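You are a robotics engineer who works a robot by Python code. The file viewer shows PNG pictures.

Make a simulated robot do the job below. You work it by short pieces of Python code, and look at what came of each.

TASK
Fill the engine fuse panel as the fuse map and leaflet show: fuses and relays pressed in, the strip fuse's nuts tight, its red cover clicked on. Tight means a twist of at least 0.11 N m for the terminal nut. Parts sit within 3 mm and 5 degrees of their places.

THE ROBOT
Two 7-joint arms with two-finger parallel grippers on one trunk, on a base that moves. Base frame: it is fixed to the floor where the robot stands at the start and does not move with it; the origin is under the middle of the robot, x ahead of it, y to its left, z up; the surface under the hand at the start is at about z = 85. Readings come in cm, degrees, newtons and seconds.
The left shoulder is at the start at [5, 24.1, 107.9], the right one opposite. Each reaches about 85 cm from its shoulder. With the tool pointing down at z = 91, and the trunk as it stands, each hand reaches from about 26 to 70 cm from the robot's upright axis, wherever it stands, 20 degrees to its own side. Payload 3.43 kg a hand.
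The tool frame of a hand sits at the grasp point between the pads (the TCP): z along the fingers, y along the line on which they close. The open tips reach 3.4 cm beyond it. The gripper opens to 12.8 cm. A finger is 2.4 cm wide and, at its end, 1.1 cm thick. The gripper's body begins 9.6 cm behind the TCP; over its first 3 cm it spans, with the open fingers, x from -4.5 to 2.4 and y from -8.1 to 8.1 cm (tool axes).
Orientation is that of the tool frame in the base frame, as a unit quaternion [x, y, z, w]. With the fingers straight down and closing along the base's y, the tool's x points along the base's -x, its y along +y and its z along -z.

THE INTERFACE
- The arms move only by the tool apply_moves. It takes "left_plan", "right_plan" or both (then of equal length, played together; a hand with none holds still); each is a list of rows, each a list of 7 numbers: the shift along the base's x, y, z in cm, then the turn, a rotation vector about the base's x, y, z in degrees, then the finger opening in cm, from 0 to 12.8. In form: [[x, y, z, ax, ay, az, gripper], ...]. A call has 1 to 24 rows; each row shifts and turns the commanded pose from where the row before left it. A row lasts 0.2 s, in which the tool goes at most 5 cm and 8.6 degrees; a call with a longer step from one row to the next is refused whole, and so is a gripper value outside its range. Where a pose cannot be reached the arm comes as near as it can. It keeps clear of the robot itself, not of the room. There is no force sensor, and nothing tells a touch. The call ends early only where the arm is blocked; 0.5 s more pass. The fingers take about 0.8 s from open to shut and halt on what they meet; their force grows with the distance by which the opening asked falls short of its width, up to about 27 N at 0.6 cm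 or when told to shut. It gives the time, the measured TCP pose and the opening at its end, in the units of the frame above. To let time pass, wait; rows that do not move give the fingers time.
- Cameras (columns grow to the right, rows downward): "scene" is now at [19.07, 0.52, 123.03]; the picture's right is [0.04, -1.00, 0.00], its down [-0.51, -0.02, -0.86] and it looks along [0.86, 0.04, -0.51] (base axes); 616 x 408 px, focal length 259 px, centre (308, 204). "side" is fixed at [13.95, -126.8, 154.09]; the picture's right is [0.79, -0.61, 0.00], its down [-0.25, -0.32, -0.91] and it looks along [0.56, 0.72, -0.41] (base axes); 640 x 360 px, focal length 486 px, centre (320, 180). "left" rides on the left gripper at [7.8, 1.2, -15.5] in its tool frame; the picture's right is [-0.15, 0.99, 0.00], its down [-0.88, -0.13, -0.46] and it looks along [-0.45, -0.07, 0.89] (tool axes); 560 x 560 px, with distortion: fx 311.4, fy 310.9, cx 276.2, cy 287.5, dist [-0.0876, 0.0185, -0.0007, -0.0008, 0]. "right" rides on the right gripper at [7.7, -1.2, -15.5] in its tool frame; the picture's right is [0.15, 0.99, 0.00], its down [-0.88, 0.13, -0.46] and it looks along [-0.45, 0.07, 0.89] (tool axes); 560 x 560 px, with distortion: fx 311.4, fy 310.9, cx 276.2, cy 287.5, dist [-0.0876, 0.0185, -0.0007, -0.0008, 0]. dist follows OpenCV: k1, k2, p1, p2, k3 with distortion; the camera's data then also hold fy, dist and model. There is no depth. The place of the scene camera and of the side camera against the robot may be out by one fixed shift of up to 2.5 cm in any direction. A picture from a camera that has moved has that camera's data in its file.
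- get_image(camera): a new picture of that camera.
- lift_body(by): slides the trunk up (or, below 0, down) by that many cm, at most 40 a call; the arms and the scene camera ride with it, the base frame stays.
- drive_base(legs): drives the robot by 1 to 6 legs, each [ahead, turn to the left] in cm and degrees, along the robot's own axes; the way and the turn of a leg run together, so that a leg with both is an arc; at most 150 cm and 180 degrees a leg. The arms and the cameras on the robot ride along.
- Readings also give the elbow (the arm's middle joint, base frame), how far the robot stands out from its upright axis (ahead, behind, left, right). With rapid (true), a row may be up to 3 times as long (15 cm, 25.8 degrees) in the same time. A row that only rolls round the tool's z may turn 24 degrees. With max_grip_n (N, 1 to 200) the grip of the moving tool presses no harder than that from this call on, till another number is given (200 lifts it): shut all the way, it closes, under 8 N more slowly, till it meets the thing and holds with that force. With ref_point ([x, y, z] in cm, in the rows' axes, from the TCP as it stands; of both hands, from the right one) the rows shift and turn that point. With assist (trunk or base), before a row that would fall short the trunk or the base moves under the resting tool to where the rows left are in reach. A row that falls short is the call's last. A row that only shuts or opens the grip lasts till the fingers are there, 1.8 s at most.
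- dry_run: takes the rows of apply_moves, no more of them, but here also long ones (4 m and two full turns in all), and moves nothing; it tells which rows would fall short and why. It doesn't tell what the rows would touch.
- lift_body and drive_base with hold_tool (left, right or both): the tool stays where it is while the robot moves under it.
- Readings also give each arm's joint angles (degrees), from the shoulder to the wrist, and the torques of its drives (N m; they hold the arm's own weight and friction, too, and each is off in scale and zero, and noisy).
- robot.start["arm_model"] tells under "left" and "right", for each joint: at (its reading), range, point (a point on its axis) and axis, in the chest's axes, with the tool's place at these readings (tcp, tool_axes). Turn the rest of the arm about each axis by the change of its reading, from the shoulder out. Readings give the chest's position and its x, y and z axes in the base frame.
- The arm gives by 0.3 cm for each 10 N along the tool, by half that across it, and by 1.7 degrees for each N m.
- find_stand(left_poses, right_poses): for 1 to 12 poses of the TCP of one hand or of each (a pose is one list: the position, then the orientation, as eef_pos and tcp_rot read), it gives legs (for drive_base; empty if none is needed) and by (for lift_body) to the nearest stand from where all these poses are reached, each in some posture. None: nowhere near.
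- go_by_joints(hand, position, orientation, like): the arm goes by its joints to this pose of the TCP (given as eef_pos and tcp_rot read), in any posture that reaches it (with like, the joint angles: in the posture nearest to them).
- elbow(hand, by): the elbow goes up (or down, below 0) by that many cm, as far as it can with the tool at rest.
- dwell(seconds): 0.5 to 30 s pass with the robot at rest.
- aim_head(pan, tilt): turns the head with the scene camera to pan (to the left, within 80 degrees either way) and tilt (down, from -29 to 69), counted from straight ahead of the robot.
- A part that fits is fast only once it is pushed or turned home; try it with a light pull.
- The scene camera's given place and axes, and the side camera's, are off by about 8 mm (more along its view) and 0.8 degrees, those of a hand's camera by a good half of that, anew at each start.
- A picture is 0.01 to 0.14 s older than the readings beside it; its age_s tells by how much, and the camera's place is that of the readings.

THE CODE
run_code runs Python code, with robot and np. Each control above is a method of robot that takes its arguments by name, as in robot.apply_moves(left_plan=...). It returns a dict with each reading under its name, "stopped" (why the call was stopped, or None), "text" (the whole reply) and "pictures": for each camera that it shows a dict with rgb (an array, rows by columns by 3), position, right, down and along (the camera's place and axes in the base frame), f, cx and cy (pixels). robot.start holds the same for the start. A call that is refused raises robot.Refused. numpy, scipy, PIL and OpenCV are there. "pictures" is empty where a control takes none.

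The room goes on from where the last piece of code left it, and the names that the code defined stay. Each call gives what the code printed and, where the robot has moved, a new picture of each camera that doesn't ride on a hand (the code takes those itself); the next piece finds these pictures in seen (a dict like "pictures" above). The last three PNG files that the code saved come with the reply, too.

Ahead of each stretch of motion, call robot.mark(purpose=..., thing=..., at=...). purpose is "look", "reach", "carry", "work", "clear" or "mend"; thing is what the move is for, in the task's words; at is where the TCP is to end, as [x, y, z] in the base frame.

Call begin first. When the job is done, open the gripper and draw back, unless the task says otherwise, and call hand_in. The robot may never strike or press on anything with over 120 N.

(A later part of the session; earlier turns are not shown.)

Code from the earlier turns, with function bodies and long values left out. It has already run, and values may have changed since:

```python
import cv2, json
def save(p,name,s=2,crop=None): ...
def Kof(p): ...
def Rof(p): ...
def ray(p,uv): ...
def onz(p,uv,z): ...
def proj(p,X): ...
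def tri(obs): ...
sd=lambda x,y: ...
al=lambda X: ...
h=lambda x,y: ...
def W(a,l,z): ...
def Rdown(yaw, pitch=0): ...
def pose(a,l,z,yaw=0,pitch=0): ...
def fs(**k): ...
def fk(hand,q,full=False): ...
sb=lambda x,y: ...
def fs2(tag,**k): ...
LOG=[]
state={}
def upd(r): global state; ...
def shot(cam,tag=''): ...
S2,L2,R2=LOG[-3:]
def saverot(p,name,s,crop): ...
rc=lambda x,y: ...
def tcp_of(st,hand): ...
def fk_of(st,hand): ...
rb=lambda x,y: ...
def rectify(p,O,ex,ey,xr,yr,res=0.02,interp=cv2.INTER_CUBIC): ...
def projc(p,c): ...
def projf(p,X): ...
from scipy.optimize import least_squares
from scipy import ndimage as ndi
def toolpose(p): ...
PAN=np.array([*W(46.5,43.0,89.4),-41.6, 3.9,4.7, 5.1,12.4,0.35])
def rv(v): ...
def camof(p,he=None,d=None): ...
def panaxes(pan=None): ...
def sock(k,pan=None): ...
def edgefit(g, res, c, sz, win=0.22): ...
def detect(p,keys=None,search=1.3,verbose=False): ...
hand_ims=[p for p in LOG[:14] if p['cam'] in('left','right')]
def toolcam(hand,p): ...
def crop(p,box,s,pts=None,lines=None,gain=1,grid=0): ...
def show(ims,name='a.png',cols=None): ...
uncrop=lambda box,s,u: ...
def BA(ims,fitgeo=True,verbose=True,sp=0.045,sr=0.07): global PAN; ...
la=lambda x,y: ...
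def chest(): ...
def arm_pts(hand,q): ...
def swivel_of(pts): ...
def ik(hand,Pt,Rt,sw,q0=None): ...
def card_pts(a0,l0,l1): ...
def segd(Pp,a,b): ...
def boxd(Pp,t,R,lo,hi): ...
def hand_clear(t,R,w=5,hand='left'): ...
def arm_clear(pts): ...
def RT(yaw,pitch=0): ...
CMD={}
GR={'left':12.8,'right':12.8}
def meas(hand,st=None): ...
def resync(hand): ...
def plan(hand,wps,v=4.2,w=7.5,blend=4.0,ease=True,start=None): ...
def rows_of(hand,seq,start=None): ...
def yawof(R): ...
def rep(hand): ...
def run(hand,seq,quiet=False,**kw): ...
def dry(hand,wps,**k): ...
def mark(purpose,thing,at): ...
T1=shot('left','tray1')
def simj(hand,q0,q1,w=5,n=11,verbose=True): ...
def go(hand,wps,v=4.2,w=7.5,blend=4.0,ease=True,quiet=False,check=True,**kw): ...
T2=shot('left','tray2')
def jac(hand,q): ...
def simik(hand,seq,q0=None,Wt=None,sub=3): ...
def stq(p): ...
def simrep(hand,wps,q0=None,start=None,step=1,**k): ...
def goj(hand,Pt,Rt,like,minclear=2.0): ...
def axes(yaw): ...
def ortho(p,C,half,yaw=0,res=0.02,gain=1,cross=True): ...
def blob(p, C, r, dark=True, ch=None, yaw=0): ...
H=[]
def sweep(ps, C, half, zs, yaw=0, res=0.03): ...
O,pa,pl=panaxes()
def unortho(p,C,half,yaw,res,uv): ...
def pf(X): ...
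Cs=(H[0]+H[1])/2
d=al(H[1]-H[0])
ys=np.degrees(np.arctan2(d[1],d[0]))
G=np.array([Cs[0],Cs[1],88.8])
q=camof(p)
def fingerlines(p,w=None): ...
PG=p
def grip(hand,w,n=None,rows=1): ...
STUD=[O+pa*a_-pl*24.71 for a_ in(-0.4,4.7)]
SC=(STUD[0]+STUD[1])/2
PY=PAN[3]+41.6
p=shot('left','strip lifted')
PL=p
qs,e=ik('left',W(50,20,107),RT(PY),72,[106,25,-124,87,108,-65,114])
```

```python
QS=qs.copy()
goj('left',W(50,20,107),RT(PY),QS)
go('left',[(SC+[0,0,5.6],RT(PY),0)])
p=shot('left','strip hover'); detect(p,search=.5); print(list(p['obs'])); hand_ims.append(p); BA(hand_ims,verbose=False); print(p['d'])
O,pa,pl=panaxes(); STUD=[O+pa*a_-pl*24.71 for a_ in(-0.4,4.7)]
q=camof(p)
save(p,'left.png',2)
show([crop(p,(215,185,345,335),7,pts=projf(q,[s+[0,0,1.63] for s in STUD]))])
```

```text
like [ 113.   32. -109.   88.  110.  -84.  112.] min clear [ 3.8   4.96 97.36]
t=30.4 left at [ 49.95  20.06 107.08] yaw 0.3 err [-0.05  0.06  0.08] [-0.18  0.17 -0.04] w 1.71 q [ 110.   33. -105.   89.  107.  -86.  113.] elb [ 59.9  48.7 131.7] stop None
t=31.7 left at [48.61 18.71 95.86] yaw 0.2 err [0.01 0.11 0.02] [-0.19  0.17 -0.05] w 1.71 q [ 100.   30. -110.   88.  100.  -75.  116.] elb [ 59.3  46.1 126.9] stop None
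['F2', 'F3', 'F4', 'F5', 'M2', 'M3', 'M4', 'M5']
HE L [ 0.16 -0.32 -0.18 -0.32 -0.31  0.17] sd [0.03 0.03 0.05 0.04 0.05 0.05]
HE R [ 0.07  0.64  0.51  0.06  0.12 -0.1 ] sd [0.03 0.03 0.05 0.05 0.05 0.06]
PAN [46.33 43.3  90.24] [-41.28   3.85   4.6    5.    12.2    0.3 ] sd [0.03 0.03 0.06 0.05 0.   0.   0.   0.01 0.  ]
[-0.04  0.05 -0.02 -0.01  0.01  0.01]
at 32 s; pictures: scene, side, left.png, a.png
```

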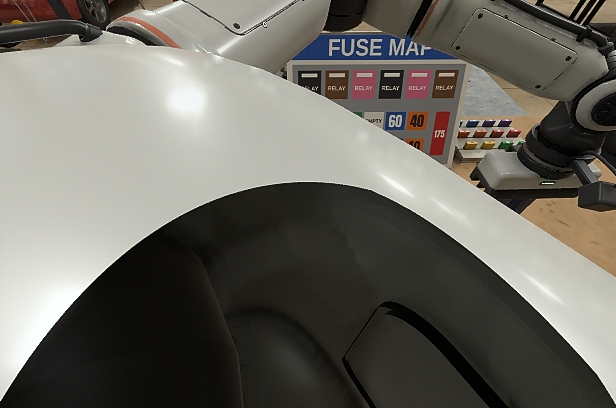

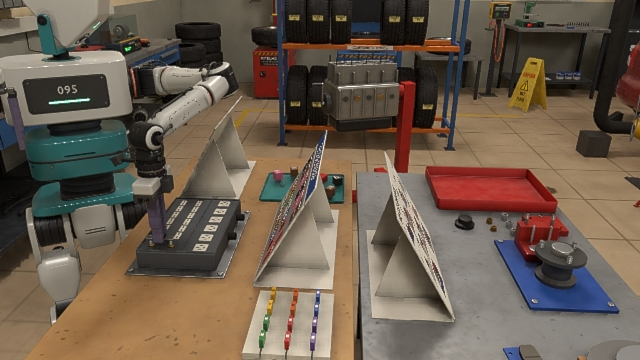

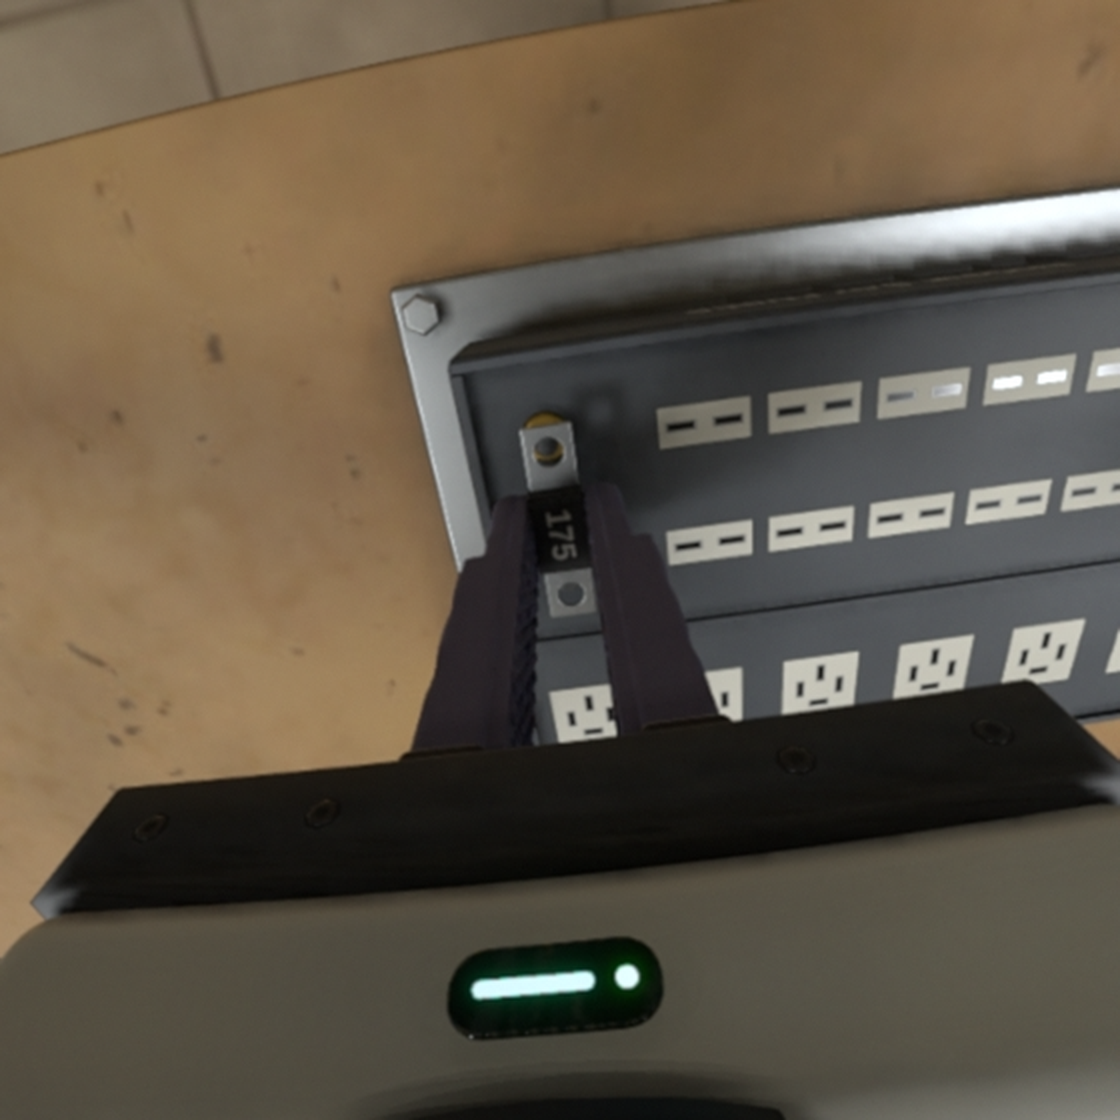

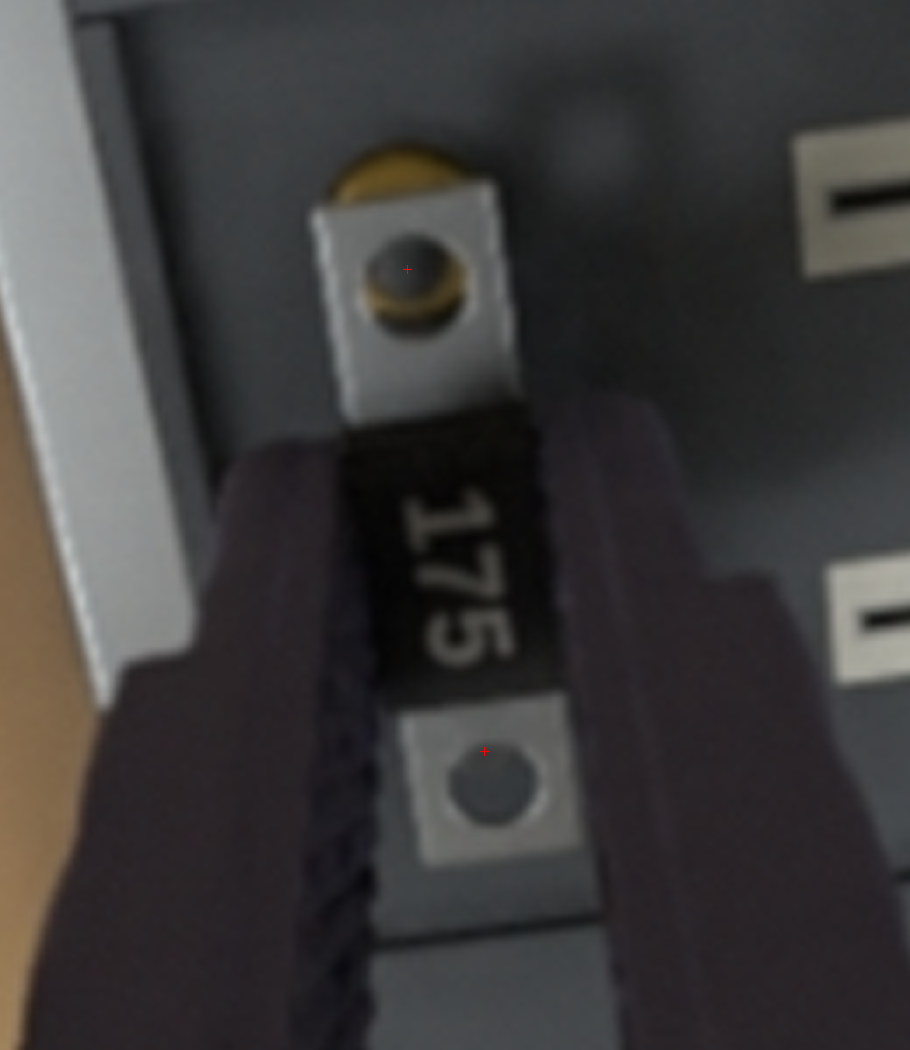

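```python
PH=p
zh=q['t'][2]-3.28
hs=[onz(q,uncrop((215,185),7,u),zh) for u in((414,286),(493,785))]
for h_,s in zip(hs,STUD): print(pf(h_)-pf(s), q['R'].T@(h_-q['t']))
print(np.linalg.norm(hs[1]-hs[0]), al(q['t']-CMD['left'][0]))
```

```text
[-0.02  0.07  2.29] [ 2.51 -0.    3.29]
[0.04 0.07 2.29] [-2.65 -0.    3.27]
5.158021833067478 [-0.03  0.08 -0.02]
at 32 s; pictures: none, as the robot has not moved
```

```python
c=CMD['left'][0]-pa*0.01-pl*0.07
go('left',[(c+[0,0,-0.35],None,None,0.4),(c+[0,0,-1.78],None,None,0.45)],blend=.1)
def look(tag,hand='left',search=.4,keys=None):
    p=shot(hand,tag); detect(p,keys,search=search); ks=list(p['obs'])
    if len(ks)>=2:
        def f(d):
            q=camof(p,d=d); return np.concatenate([d[:3]/.06,d[3:]/.08,((projf(q,[sock(k) for k in ks])-np.array([p['obs'][k] for k in ks]))/0.08).ravel()])
        s=least_squares(f,np.zeros(6),loss='soft_l1',f_scale=2); p['d']=s.x
        print(tag,'n',len(ks),'rms %.2f'%(np.sqrt(np.mean(s.fun[6:]**2))*.08),'d',s.x,'tool-cmd',al(camof(p)['t']-CMD[hand][0]))
    return p
p=look('strip down'); q=camof(p)
show([crop(PH,(225,190,335,325),6),crop(p,(225,190,335,325),6,pts=projf(q,[s+[0,0,1.63] for s in STUD]))])
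```

```text
t=33.2 left at [48.65 18.55 93.96] yaw 0.3 err [ 0.05  0.02 -0.1 ] [-0.18  0.18 -0.  ] w 1.71 q [  98.   29. -111.   87.   98.  -73.  116.] elb [ 59.1  45.6 126.2] stop None
strip down n 7 rms 0.02 d [-0.07  0.05  0.04 -0.01  0.02 -0.02] tool-cmd [-0.05 -0.01 -0.07]
at 33 s; pictures: scene, side, a.png
```

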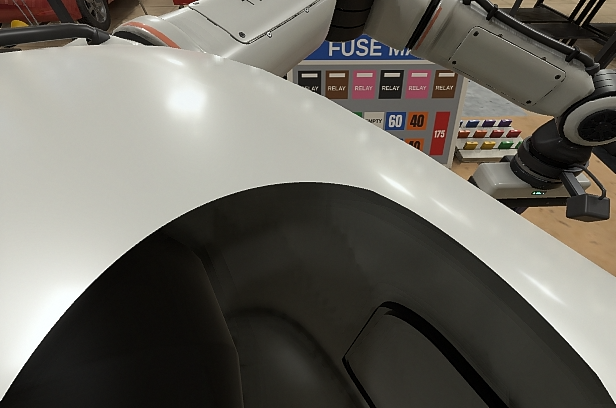

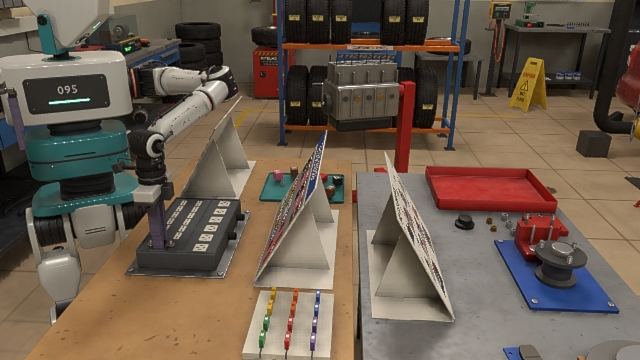

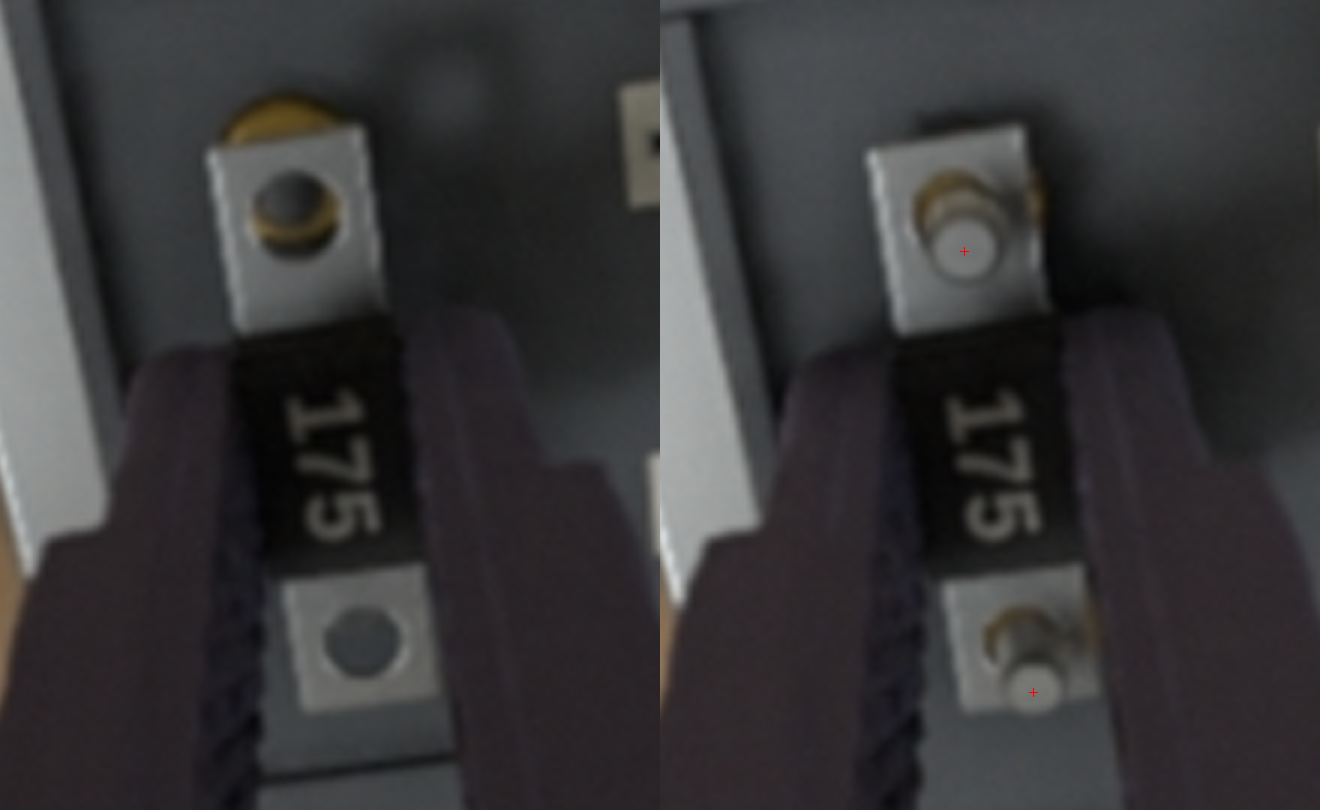

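```python
c=CMD['left'][0]
go('left',[(c+[0,0,-0.1]+pl*0.02,None,None,0.4)],quiet=True)
mark('clear','strip fuse',W(50,20,107))
grip('left',2.3)
go('left',[(c+[0,0,3],None,2.3,2.5),(W(50,20,107),None,2.9)])
p=look('after strip'); PA=p
N1=W(72.52,68.5,86.5);N2=W(80.04,78.47,86.5)
show([ortho(p_,N1,1.8,0,0.0125) for p_ in (R2,T1,T2,PL)]+[ortho(p_,N2,1.8,0,0.0125) for p_ in (R2,L2,T1,T2)],'a.png',4)
show([ortho(PA,SC+[0,0,.55],(3,5),PY,0.015)],'b.png')
```

```text
grip 2.61 t 35.2 None
t=36.6 left at [ 50.13  19.89 107.16] yaw 0.3 err [ 0.13 -0.11  0.16] [-0.22 -0.07  0.02] w 2.87 q [ 111.   33. -105.   88.  107.  -87.  113.] elb [ 59.6  48.7 132. ] stop None
after strip n 17 rms 0.03 d [-0.06  0.05  0.07  0.03 -0.04 -0.03] tool-cmd [ 0.07 -0.13  0.21]
at 37 s; pictures: scene, side, a.png, b.png
```

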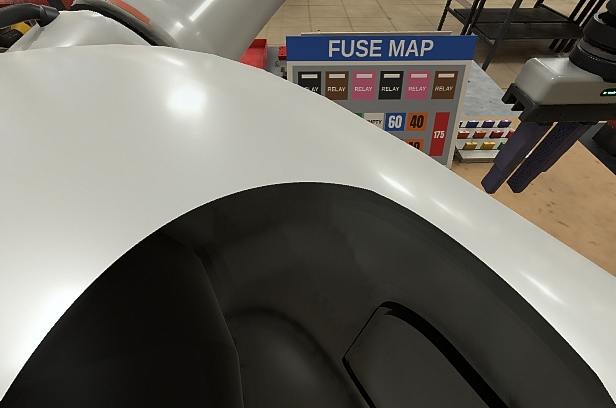

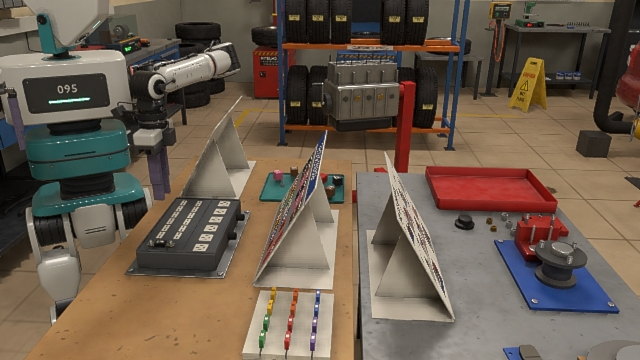

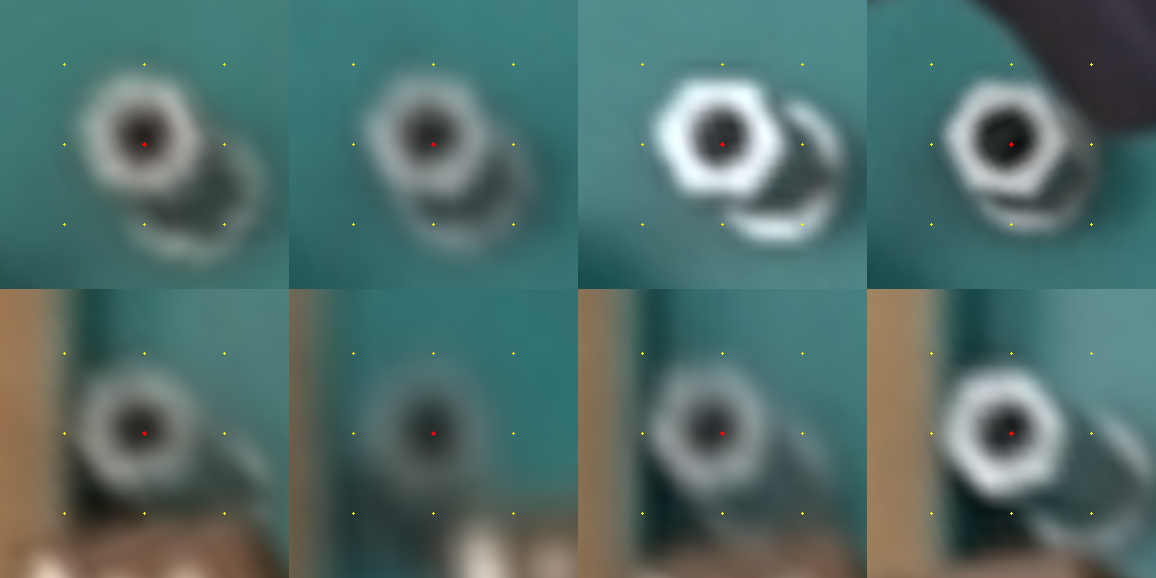

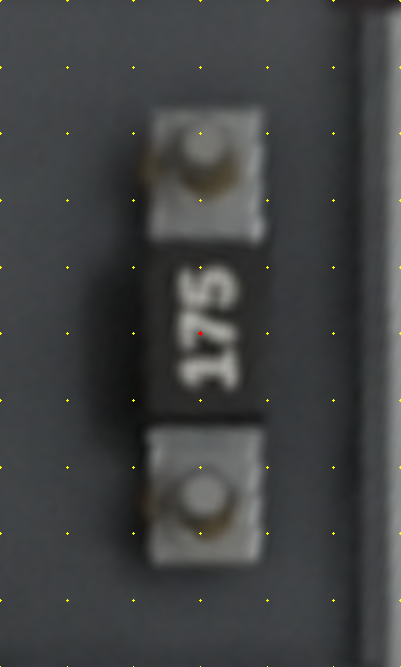

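```python
def sample(p,uv):
    uv=np.asarray(uv,np.float32); sh=uv.shape[:-1]; u=uv.reshape(1,-1,2)
    if 'f32' not in p: p['f32']=p['rgb'].astype(np.float32)
    out=np.stack([ndi.map_coordinates(p['f32'][...,c],[u[0,:,1],u[0,:,0]],order=3,mode='nearest') for c in range(3)],-1)
    return out.reshape(sh+(3,))
def rect(la,ll): return np.array([[la,ll],[-la,ll],[-la,-ll],[la,-ll]])/2
def hexa(af): return np.array([[np.cos(t),np.sin(t)] for t in np.radians(np.arange(6)*60)])*af/np.sqrt(3)   # flats face the yaw+90 direction
def polyw(poly,C,yaw):
    a,l=axes(yaw); return np.array(C)+poly[:,:1]*a+poly[:,1:]*l
def fitpoly(ps,poly,C,yaw,fitz=False,fitsize=True,wins=(0.3,0.15,0.1),edges=None,span=.75,sign=0,verbose=True,ch=None):
    x=np.array([*C,yaw,0.]); n=len(poly); qs=[camof(p) for p in ps]
    E=[(poly[i],poly[(i+1)%n]) for i in (edges or range(n))]
    for win in wins:
        data=[]; a,l=axes(x[3]); ts=np.arange(-win-.04,win+.041,0.01)
        for p,q in zip(ps,qs):
            for A,B in E:
                d=B-A;L=np.linalg.norm(d);nn=np.array([d[1],-d[0]])/L
                if nn@(A+B)<0: nn=-nn
                m=max(3,int(L*span/0.15)); fr=.5+np.linspace(-span/2,span/2,m)
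                P2=A+fr[:,None,None]*d+(x[4]+ts)[None,:,None]*nn
                Pw=x[:3]+P2[...,:1]*a+P2[...,1:]*l
                I=sample(p,projf(q,Pw)); g=np.gradient(I,axis=1)
                if ch is not None: g=np.clip(-g@np.array(ch,float),0,None)
                else: g=np.linalg.norm(g,axis=2) if sign==0 else np.clip(-sign*g.mean(2),0,None)
                for j in range(m):
                    k=int(np.argmax(g[j]))
                    if k<2 or k>len(ts)-3 or g[j,k]<=0: continue
                    lo=k;hi=k
                    while lo>0 and g[j,lo-1]>.6*g[j,k]: lo-=1
                    while hi<len(ts)-1 and g[j,hi+1]>.6*g[j,k]: hi+=1
                    w=g[j,lo:hi+1]-.6*g[j,k]; X=(Pw[j,lo:hi+1]*w[:,None]).sum(0)/w.sum()
                    data.append((*q['position'],*(X-q['position']),*nn,nn@A,g[j,k]))
        Dd=np.array(data); wt=np.sqrt(np.clip(Dd[:,9]/np.median(Dd[:,9]),0,1)); x0=x.copy()
        def f(y):
            a,l=axes(y[3]); X=Dd[:,:3]+Dd[:,3:6]*((y[2]-Dd[:,2])/Dd[:,5])[:,None]-y[:3]
            r=((X@a)*Dd[:,6]+(X@l)*Dd[:,7]-Dd[:,8]-y[4])*wt/0.02
            return np.concatenate([r,[(y[2]-x0[2])*(0.1 if fitz else 1e4),y[4]*(1 if fitsize else 1e4)],(y[:2]-x0[:2])*.3])
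        s=least_squares(f,x,loss='cauchy'); x=s.x
    if verbose: print('fit',al(x[:3]),'yaw %.1f'%x[3],'grow %.3f'%x[4],'med res %.3f'%(np.median(np.abs(s.fun[:-4]))*.02),len(Dd))
    return x[:3].copy(),x[3]
def overlay(p,poly,C,yaw,half=2.2,res=0.0125,gain=1,view=0):
    im=ortho(p,C,half,view,res,gain,cross=False); a,l=axes(view); Pw=polyw(poly,C,yaw)-C; hx,hy=half if hasattr(half,'__len__') else (half,half)
    uv=np.stack([(hx-Pw@l)/res,(hy-Pw@a)/res],1); cv2.polylines(im,[np.round(uv*16).astype(np.int32)],True,(0,255,0),1,cv2.LINE_AA,4); return im
N1,y1=fitpoly([T2,PL,R2,T1],hexa(1.35),W(72.6,68.55,86.5),31,fitz=True,sign=1,span=.5,wins=(.2,.12,.1))
N2,y2=fitpoly([T2,R2,T1],hexa(1.35),W(80.08,78.55,N1[2]),10,sign=1,span=.5,wins=(.2,.12,.1))
fitpoly([PL],hexa(1.35),N1,31,sign=1,span=.5,wins=(.12,.1));fitpoly([T2],hexa(1.35),N2,y2,sign=1,span=.5,wins=(.12,.1))
circ=lambda r:np.array([[np.cos(t),np.sin(t)] for t in np.linspace(0,2*np.pi,33)[:-1]])*r
show([overlay(p_,hexa(1.35),N1,y1,1.6) for p_ in (T2,PL)]+[overlay(p_,circ(.88),N1*[1,1,0]+[0,0,85.2],y1,1.6) for p_ in (T2,PL)]+[overlay(T2,hexa(1.35),N2,y2,1.6)],'a.png')
```

```text
fit [72.61 68.55 86.52] yaw 25.6 grow 0.021 med res 0.017 72
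fit [80.06 78.56 86.52] yaw -8.7 grow 0.062 med res 0.023 52
fit [72.59 68.56 86.52] yaw 24.3 grow 0.005 med res 0.004 18
fit [80.03 78.53 86.52] yaw -13.3 grow 0.037 med res 0.013 18
at 37 s; pictures: a.png
```

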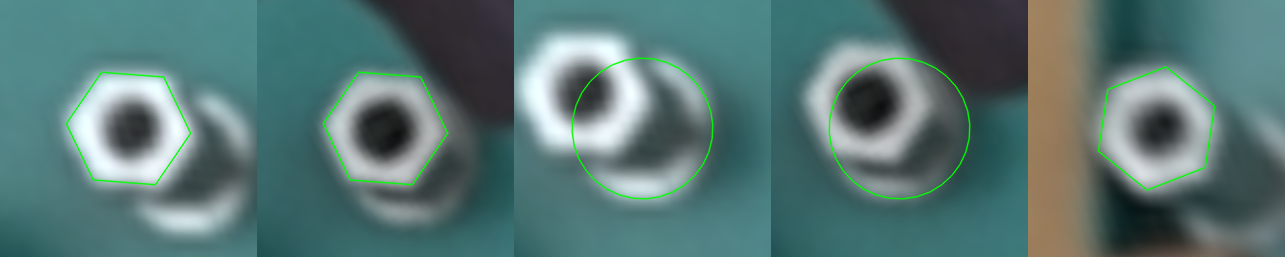

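```python
def tray_q(Pt,Rt,sw=72,q0=None):
    q,e=ik('left',Pt,Rt,sw,[53,120,-64,111,104,-78,88] if q0 is None else q0); assert e<.05,e; return q
mark('reach','terminal nut',N1+[0,0,2.73])
Pt=N1*[1,1,0]+[0,0,102]; qn=tray_q(Pt,RT(24.5))
goj('left',Pt,RT(24.5),qn)
p=shot('left','nut1 hover'); PN1=p
Nn,yn=fitpoly([p],hexa(1.35),N1,24.5,sign=1,span=.5,wins=(.2,.12,.1))
save(p,'left.png',2)
```

```text
like [ 59. 124. -71. 107. 104. -78.  69.] min clear [ 4.29  5.13 96.83]
t=40.2 left at [ 72.59  68.52 101.98] yaw 24.5 err [-0.03 -0.03 -0.02] [-0.1   0.18  0.01] w 2.87 q [ 57. 124. -71. 107. 105. -77.  69.] elb [ 50.2  87.4 131.9] stop None
fit [72.62 68.54 86.52] yaw 25.3 grow -0.002 med res 0.008 17
at 40 s; pictures: scene, side, left.png
```

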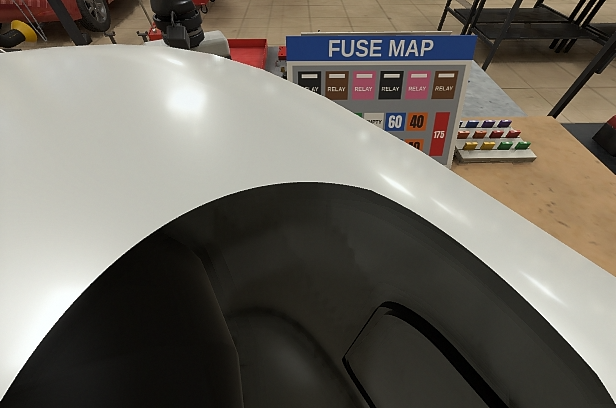

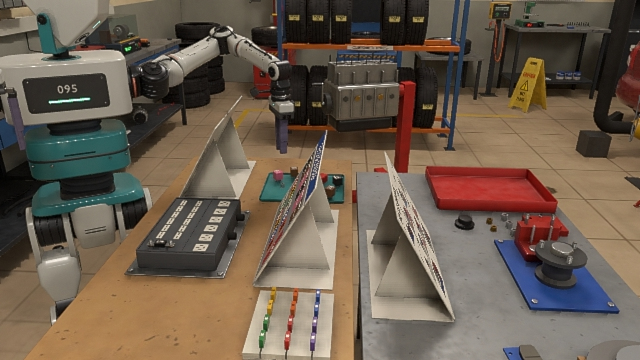

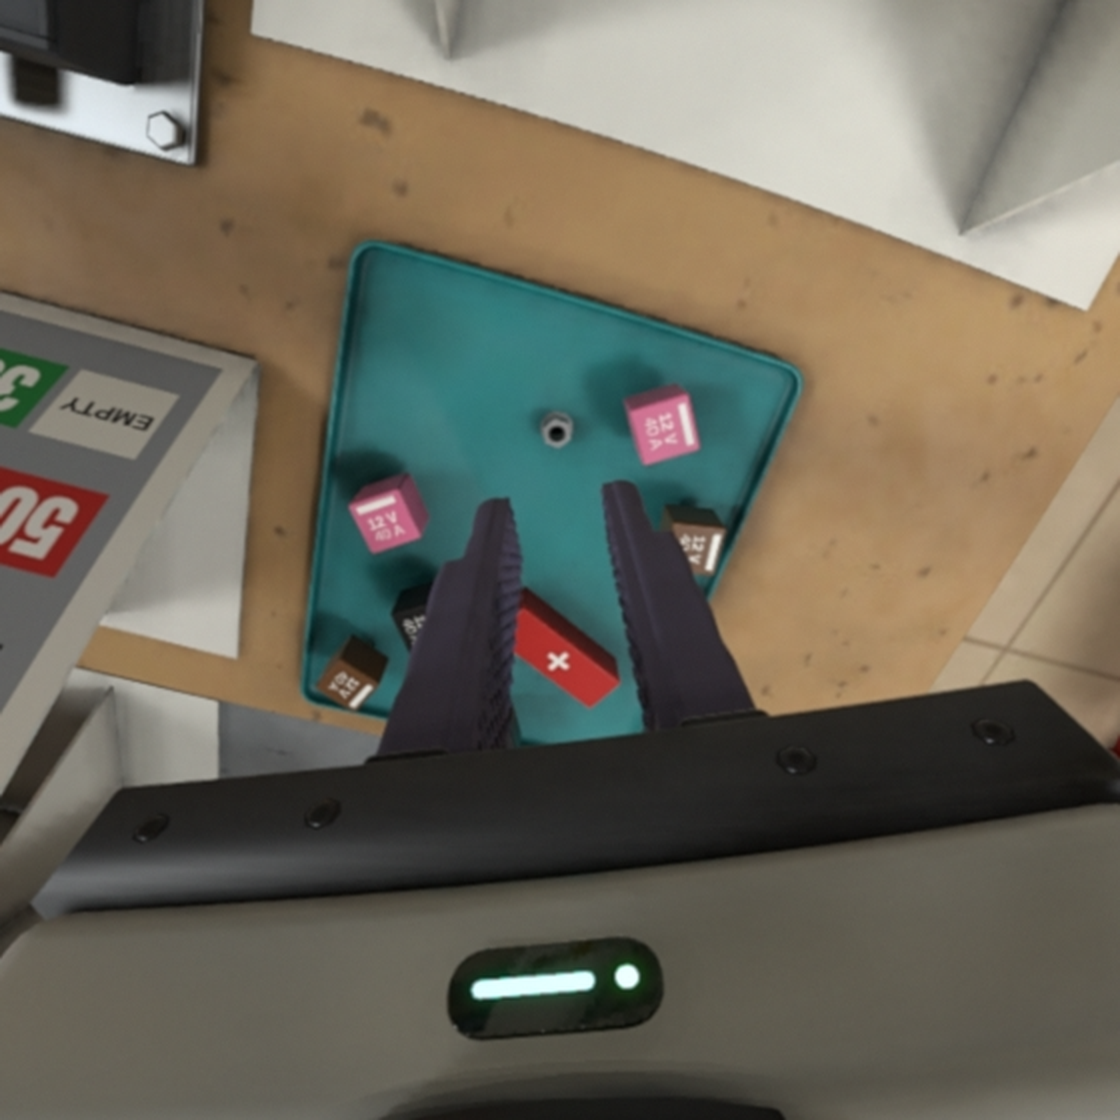

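```python
G=Nn*[1,1,0]+[0,0,89.25]
go('left',[(G+[0,0,3.5],RT(25),2.4),(G,None,None,1.6)])
p=shot('left','nut1 pre'); q=camof(p)
Nq,yq=fitpoly([p],hexa(1.35),Nn,25,sign=1,span=.5,wins=(.2,.12,.1))
print('nut in tool',q['R'].T@(Nq-q['t']),yq-yawof(q['R']))
show([crop(p,(240,215,320,305),8,lines=fingerlines(p)+[projf(q,polyw(hexa(1.35),Nq,yq))],gain=1.4)])
```

```text
t=41.9 left at [72.63 68.54 89.32] yaw 25.1 err [0.01 0.   0.07] [-0.    0.01  0.08] w 2.37 q [ 54. 115. -89. 104.  98. -56.  72.] elb [ 54.2  85.4 129.4] stop None
fit [72.6  68.64 86.52] yaw 23.7 grow 0.003 med res 0.007 16
nut in tool [-0.02  0.09  2.75] -1.3691895181812903
at 42 s; pictures: scene, side, a.png
```

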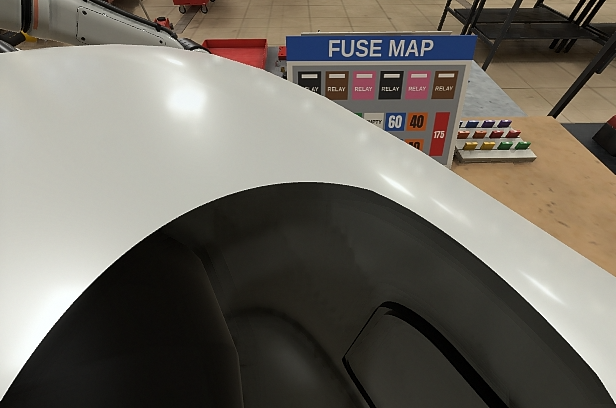

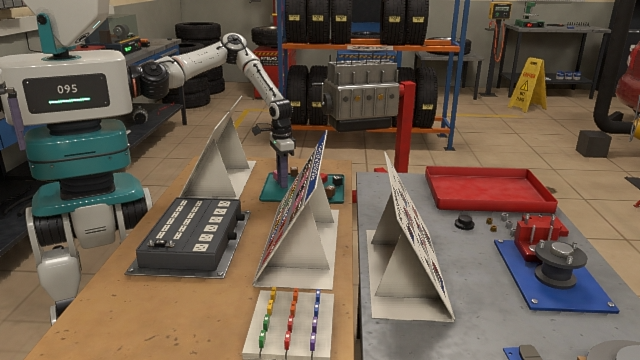

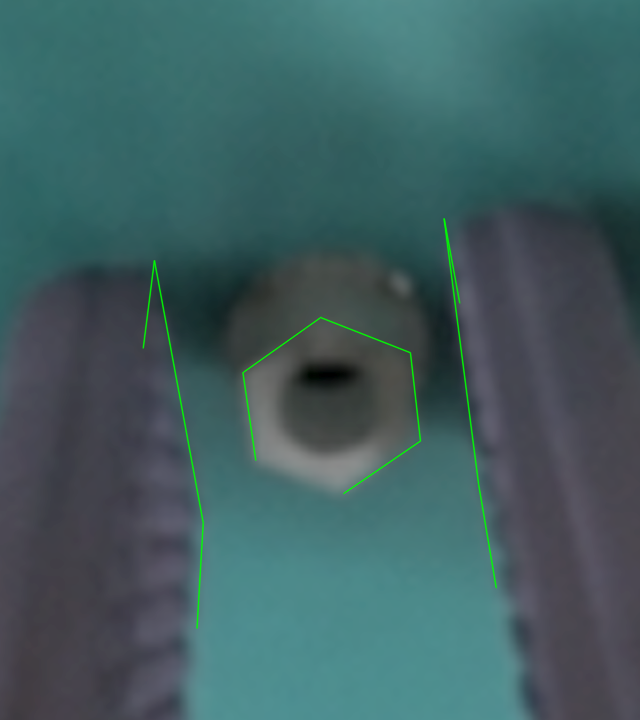

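```python
grip('left',0,18)
mark('carry','terminal nut',STUD[1]+[0,0,5.3])
go('left',[(G+[0,0,14],None,0)])
def panel_q(Pt,Rt,sw=72,j7=None):
    q0=np.array([112,32,-109,88,109,-84,112+yawof(Rt) if j7 is None else j7]); q,e=ik('left',Pt,Rt,sw,q0); assert e<.05,e; return q
Pt=STUD[1]+pl*1+[0,0,16.5]; qs=panel_q(Pt,RT(50)); print(qs)
goj('left',Pt,RT(50),qs)
go('left',[(STUD[1]+[0,0,6.5],RT(50),0)])
p=look('nut1 hover stud'); q=camof(p); PH=p
Nq,yq=fitpoly([p],hexa(1.35),q['t']+q['R']@[0,0,2.75],50,sign=1,span=.5,wins=(.2,.12,.1))
print('nut in tool',q['R'].T@(Nq-q['t']),yq-yawof(q['R']),'vs stud',pf(Nq)-pf(STUD[1]))
show([crop(p,(225,195,335,315),7,lines=[projf(q,polyw(hexa(1.35),Nq,yq))],pts=projf(q,[STUD[1]+[0,0,1.63]]),gain=1.4)])
```

```text
grip 1.26 t 43.0 None
t=44.4 left at [ 72.26  68.51 103.19] yaw 24.9 err [-0.36 -0.02 -0.06] [-0.   -0.01 -0.06] w 1.25 q [ 56. 125. -68. 108. 106. -78.  69.] elb [ 50.   87.8 132.4] stop None
[ 112.57   32.3  -109.66   86.12  109.46  -84.53  159.47]
like [ 113.   32. -110.   86.  109.  -85.  159.] min clear [ 4.56  5.09 96.79]
t=48.1 left at [ 51.15  19.56 106.79] yaw 49.6 err [-0.01 -0.06  0.04] [-0.08 -0.23 -0.35] w 1.25 q [ 110.   33. -106.   86.  107.  -86.  160.] elb [ 59.6  48.4 131.8] stop None
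t=49.3 left at [51.29 18.78 96.65] yaw 50.1 err [ 0.12  0.17 -0.1 ] [ 0.06 -0.14  0.11] w 1.25 q [ 100.   31. -110.   85.  100.  -76.  161.] elb [ 60.   46.4 127. ] stop None
nut1 hover stud n 6 rms 0.03 d [-0.1   0.03 -0.02 -0.01 -0.01  0.01] tool-cmd [ 0.02  0.08 -0.15]
fit [51.23 18.65 93.84] yaw 53.9 grow 0.157 med res 0.007 13
nut in tool [ 0.01 -0.06  2.75] 3.745939548979557 vs stud [0.06 0.04 3.6 ]
at 49 s; pictures: scene, side, a.png
```

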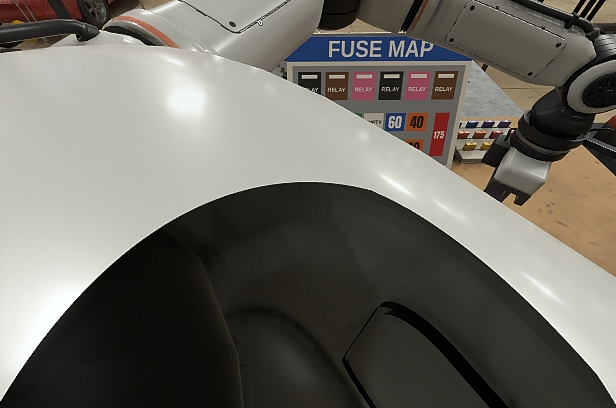

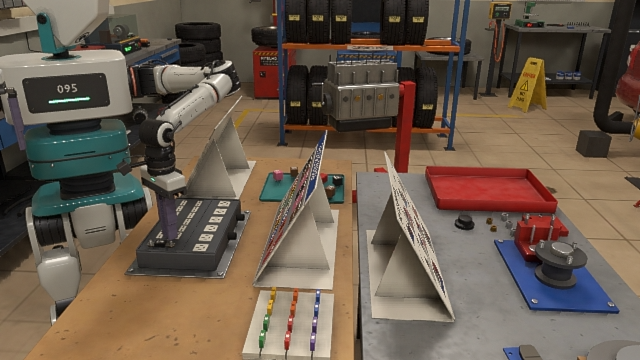

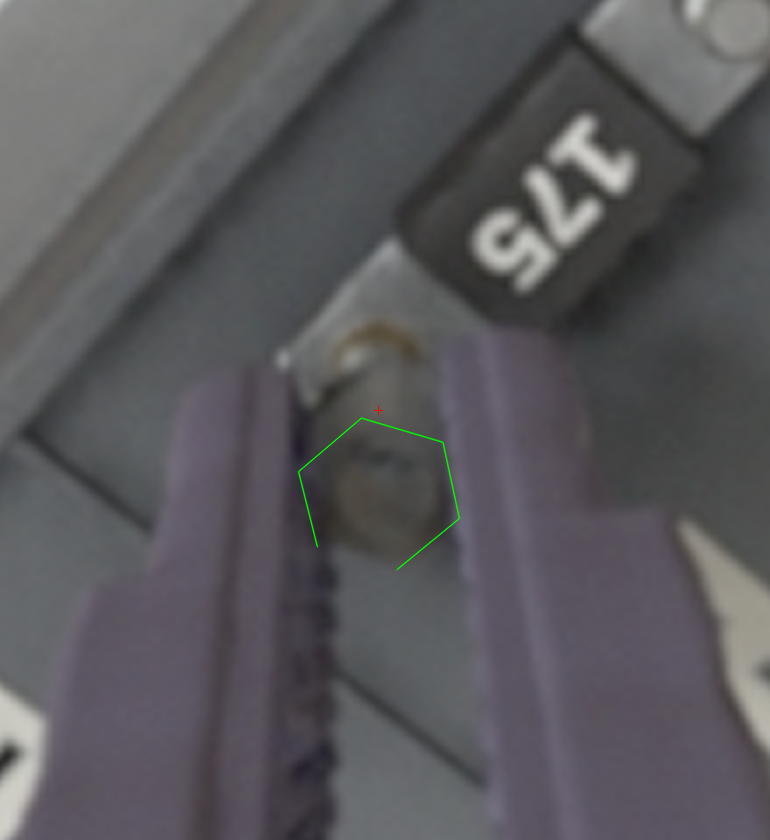

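```python
def avg(p,n=5):
    S_=p['rgb'].astype(np.float32)
    for i in range(n): S_=S_+robot.get_image(camera=p['cam'])['pictures'][p['cam']]['rgb']
    p['f32']=S_/(n+1); p['rgb']=np.round(p['f32']).astype(np.uint8); return p
def stretch(im,lo=1,hi=99):
    a,b=np.percentile(im,[lo,hi]); return np.clip((im.astype(float)-a)/(b-a)*255,0,255).astype(np.uint8)
avg(p); q=camof(p); print(robot.get_image(camera='left')['text'])
Nq=q['t']+q['R']@[-0.02,0,2.75]
cl=lambda a:np.vstack([a,a[:1]])
pre=[x for x in LOG if x['tag']=='nut1 pre'][0]
ln=[projf(q,cl(polyw(hexa(1.35),Nq,50))),projf(q,cl(polyw(circ(.87),Nq-[0,0,1.3],50)))]
show([stretch(crop(pre,(260,235,300,285),12)),stretch(crop(p,(260,235,300,285),12),1,90),crop(p,(260,235,300,285),12,lines=ln,gain=1.5)])
print(pf(Nq)-pf(STUD[1]))
```

```text
taken
[0.04 0.1  3.6 ]
at 49 s; pictures: a.png
```

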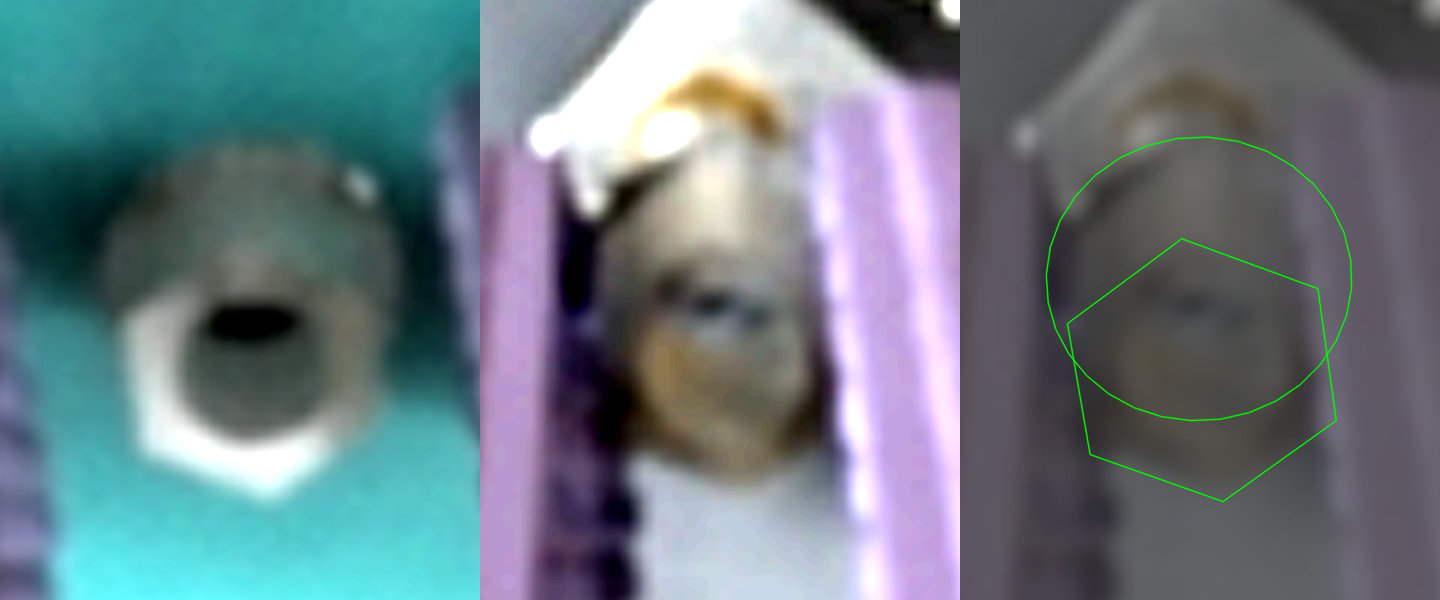

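```python
mark('work','terminal nut',STUD[1]+[0,0,4.8])
c=CMD['left'][0]-pl*0.055
go('left',[(c+[0,0,-.25],None,None,.3),(c+[0,0,-1.0],None,None,.3)],blend=.1,max_grip_n=200)
p=look('nut1 on'); q=camof(p); print('tool',pf(q['t'])-pf(STUD[1]),state['left_joint torques'])
show([crop(PH,(245,215,315,295),9,gain=1.4),crop(avg(p,3),(245,215,315,295),9,gain=1.4)])
```

```text
t=50.5 left at [51.29 18.56 95.8 ] yaw 50.1 err [ 0.12 -0.    0.06] [ 0.16 -0.14  0.09] w 1.21 q [  99.   31. -110.   85.  100.  -76.  161.] elb [ 59.6  46.3 126.6] stop None
nut1 on n 6 rms 0.03 d [-0.06  0.04 -0.02 -0.03 -0.03  0.02] tool-cmd [ 0.03 -0.01  0.01]
tool [ 0.03 -0.07  5.51] [10.46, 0.52, 6.0, -2.16, -0.1, 0.07, -0.12]
at 50 s; pictures: scene, side, a.png
```

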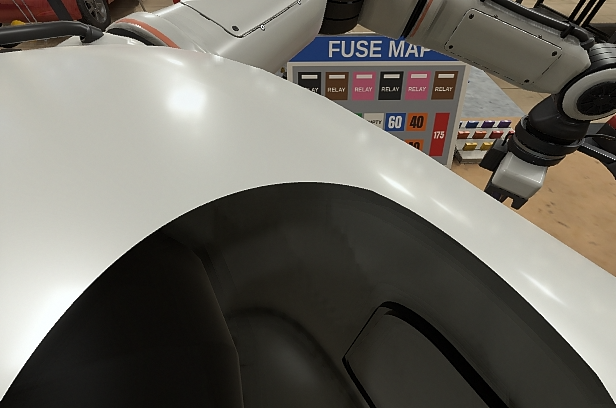

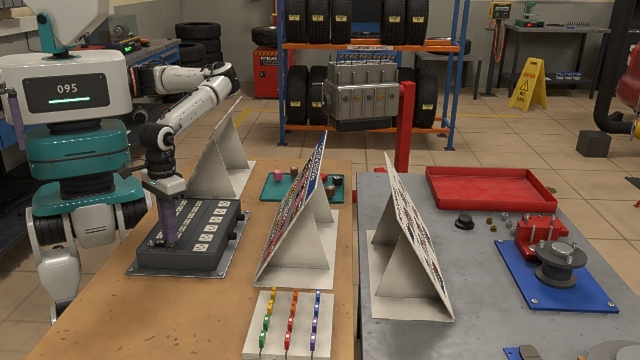

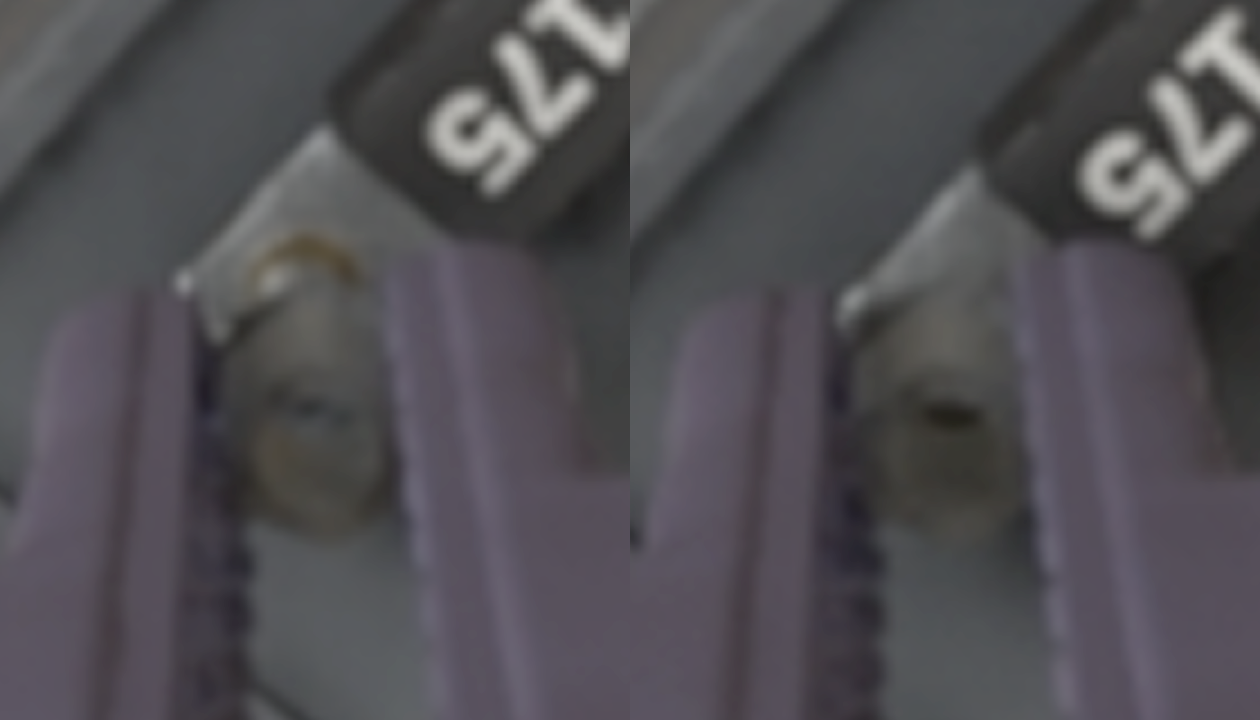

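```python
def force(st0,st1,hand='left'):
    P_,R,pts,J=jac(hand,st1[hand+'_joint angles']); J=J.copy(); J[:3]/=100
    dt=np.array(st1[hand+'_joint torques'])-np.array(st0[hand+'_joint torques'])
    w=np.array([1/.3,1/.3,1/.2,1/.2,1/.08,1/.08,1/.05])
    F=np.linalg.lstsq(J[:3].T*w[:,None],-dt*w,rcond=None)[0]
    return al(F),dt
print(force(PH['st'],p['st']))
for x in LOG[-9:]:
    if x['cam']=='left': print(x['tag'],x['st']['left_joint torques'])
```

```text
(array([-0.16,  0.56,  0.29]), array([-0.13, -0.53,  0.04, -0.69,  0.  ,  0.06, -0.05]))
strip pregrasp [0.01, 6.9, 4.37, -1.18, 0.12, -0.02, -0.18]
strip lifted [-0.59, 6.23, 5.53, -2.76, -0.14, 0.05, -0.05]
strip hover [10.64, 1.29, 6.41, -1.51, -0.06, -0.09, -0.05]
strip down [10.87, 0.56, 5.51, -1.23, -0.04, -0.03, -0.13]
after strip [9.65, -0.08, 5.76, -2.77, 0.01, -0.15, -0.1]
nut1 hover [-0.66, 5.2, 5.67, -2.62, -0.07, -0.23, -0.03]
nut1 pre [-0.58, 6.5, 4.91, -1.26, -0.05, -0.01, -0.07]
nut1 hover stud [10.59, 1.05, 5.96, -1.47, -0.1, 0.01, -0.07]
nut1 on [10.46, 0.52, 6.0, -2.16, -0.1, 0.07, -0.12]
at 50 s; pictures: none, as the robot has not moved
```

```python
p0=p
c=CMD['left'][0]+pl*0.03
go('left',[(c+[0,0,-.4],None,None,.2)])
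p=look('nut1 on2'); q=camof(p); print('tool',pf(q['t'])-pf(STUD[1]),force(PH['st'],p['st']))
show([crop(p0,(245,215,315,295),7,gain=1.4),crop(avg(p,3),(245,215,315,295),7,gain=1.4)])
```

```text
t=51.3 left at [51.23 18.61 95.63] yaw 50.2 err [0.06 0.02 0.29] [ 0.12 -0.15  0.18] w 1.21 q [  99.   31. -110.   84.   99.  -75.  161.] elb [ 59.8  46.5 126.6] stop None
nut1 on2 n 4 rms 0.04 d [-0.05  0.   -0.01  0.   -0.02 -0.03] tool-cmd [0.   0.02 0.21]
tool [ 0.   -0.01  5.31] (array([0.18, 3.47, 4.46]), array([-1.67, -1.26, -0.26, -0.89, -0.18,  0.7 , -0.07]))
at 51 s; pictures: scene, side, a.png
```

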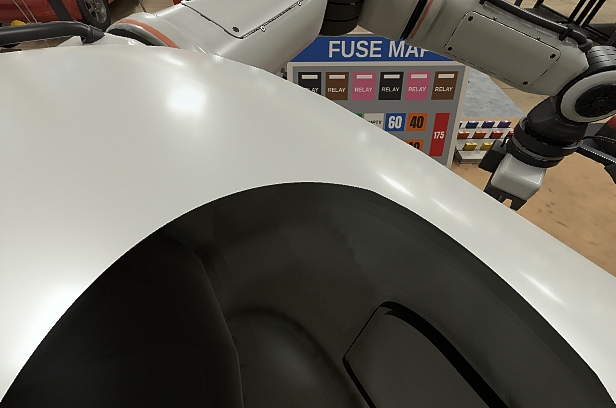

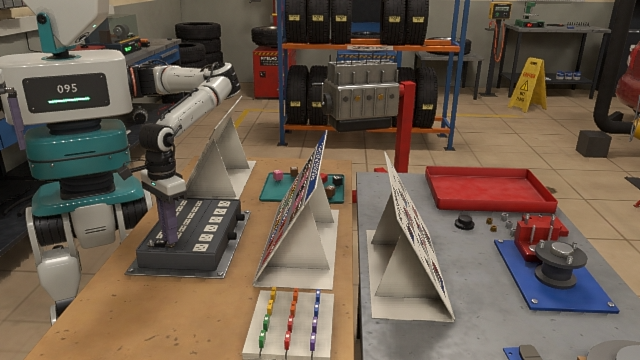

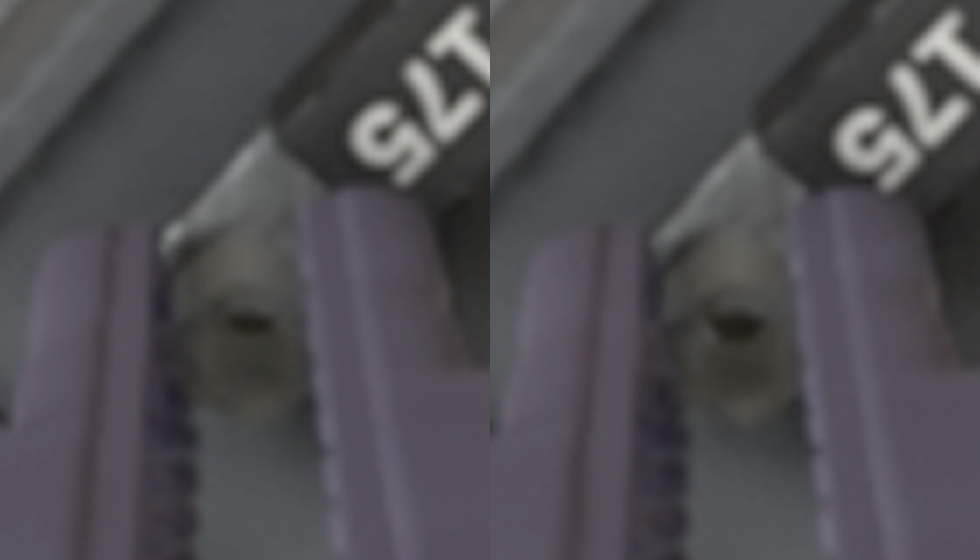

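```python
def rollseq(hand,ang,dz=0,g=None,step=22,dxy=np.zeros(3)):
    n=int(np.ceil(abs(ang)/step)); p0,R0=CMD[hand]; g=GR[hand] if g is None else g
    return [(p0+(np.array([0,0,dz])+dxy)*k/n,rv([0,0,ang*k/n])@R0,g) for k in range(1,n+1)]
seq=rollseq('left',-320,-0.1)
Q=simik('left',seq,sub=5)
for q_ in Q[::3].tolist()+[Q[-1]]:
    pts=arm_pts('left',q_)[2]; print(np.round(q_),al(pts[3]),round(arm_clear(pts),1))
print(robot.dry_run(left_plan=rows_of('left',seq))['text'])
```

```text
[  98.   31. -110.   84.   99.  -76.  140.] [ 59.88  46.45 126.14] 8.4
[  96.   31. -107.   84.   97.  -77.   76.] [ 60.03  46.57 125.44] 7.9
[  95.   31. -105.   84.   96.  -78.   12.] [ 60.13  46.66 124.88] 7.4
[  94.   32. -104.   84.   95.  -79.  -52.] [ 60.21  46.72 124.42] 7.1
[  93.   32. -102.   84.   94.  -80. -116.] [ 60.26  46.78 124.04] 6.8
[  93.   32. -102.   84.   93.  -80. -158.] [ 60.28  46.8  123.83] 6.6
every row is in reach
at 51 s; pictures: scene, side
```

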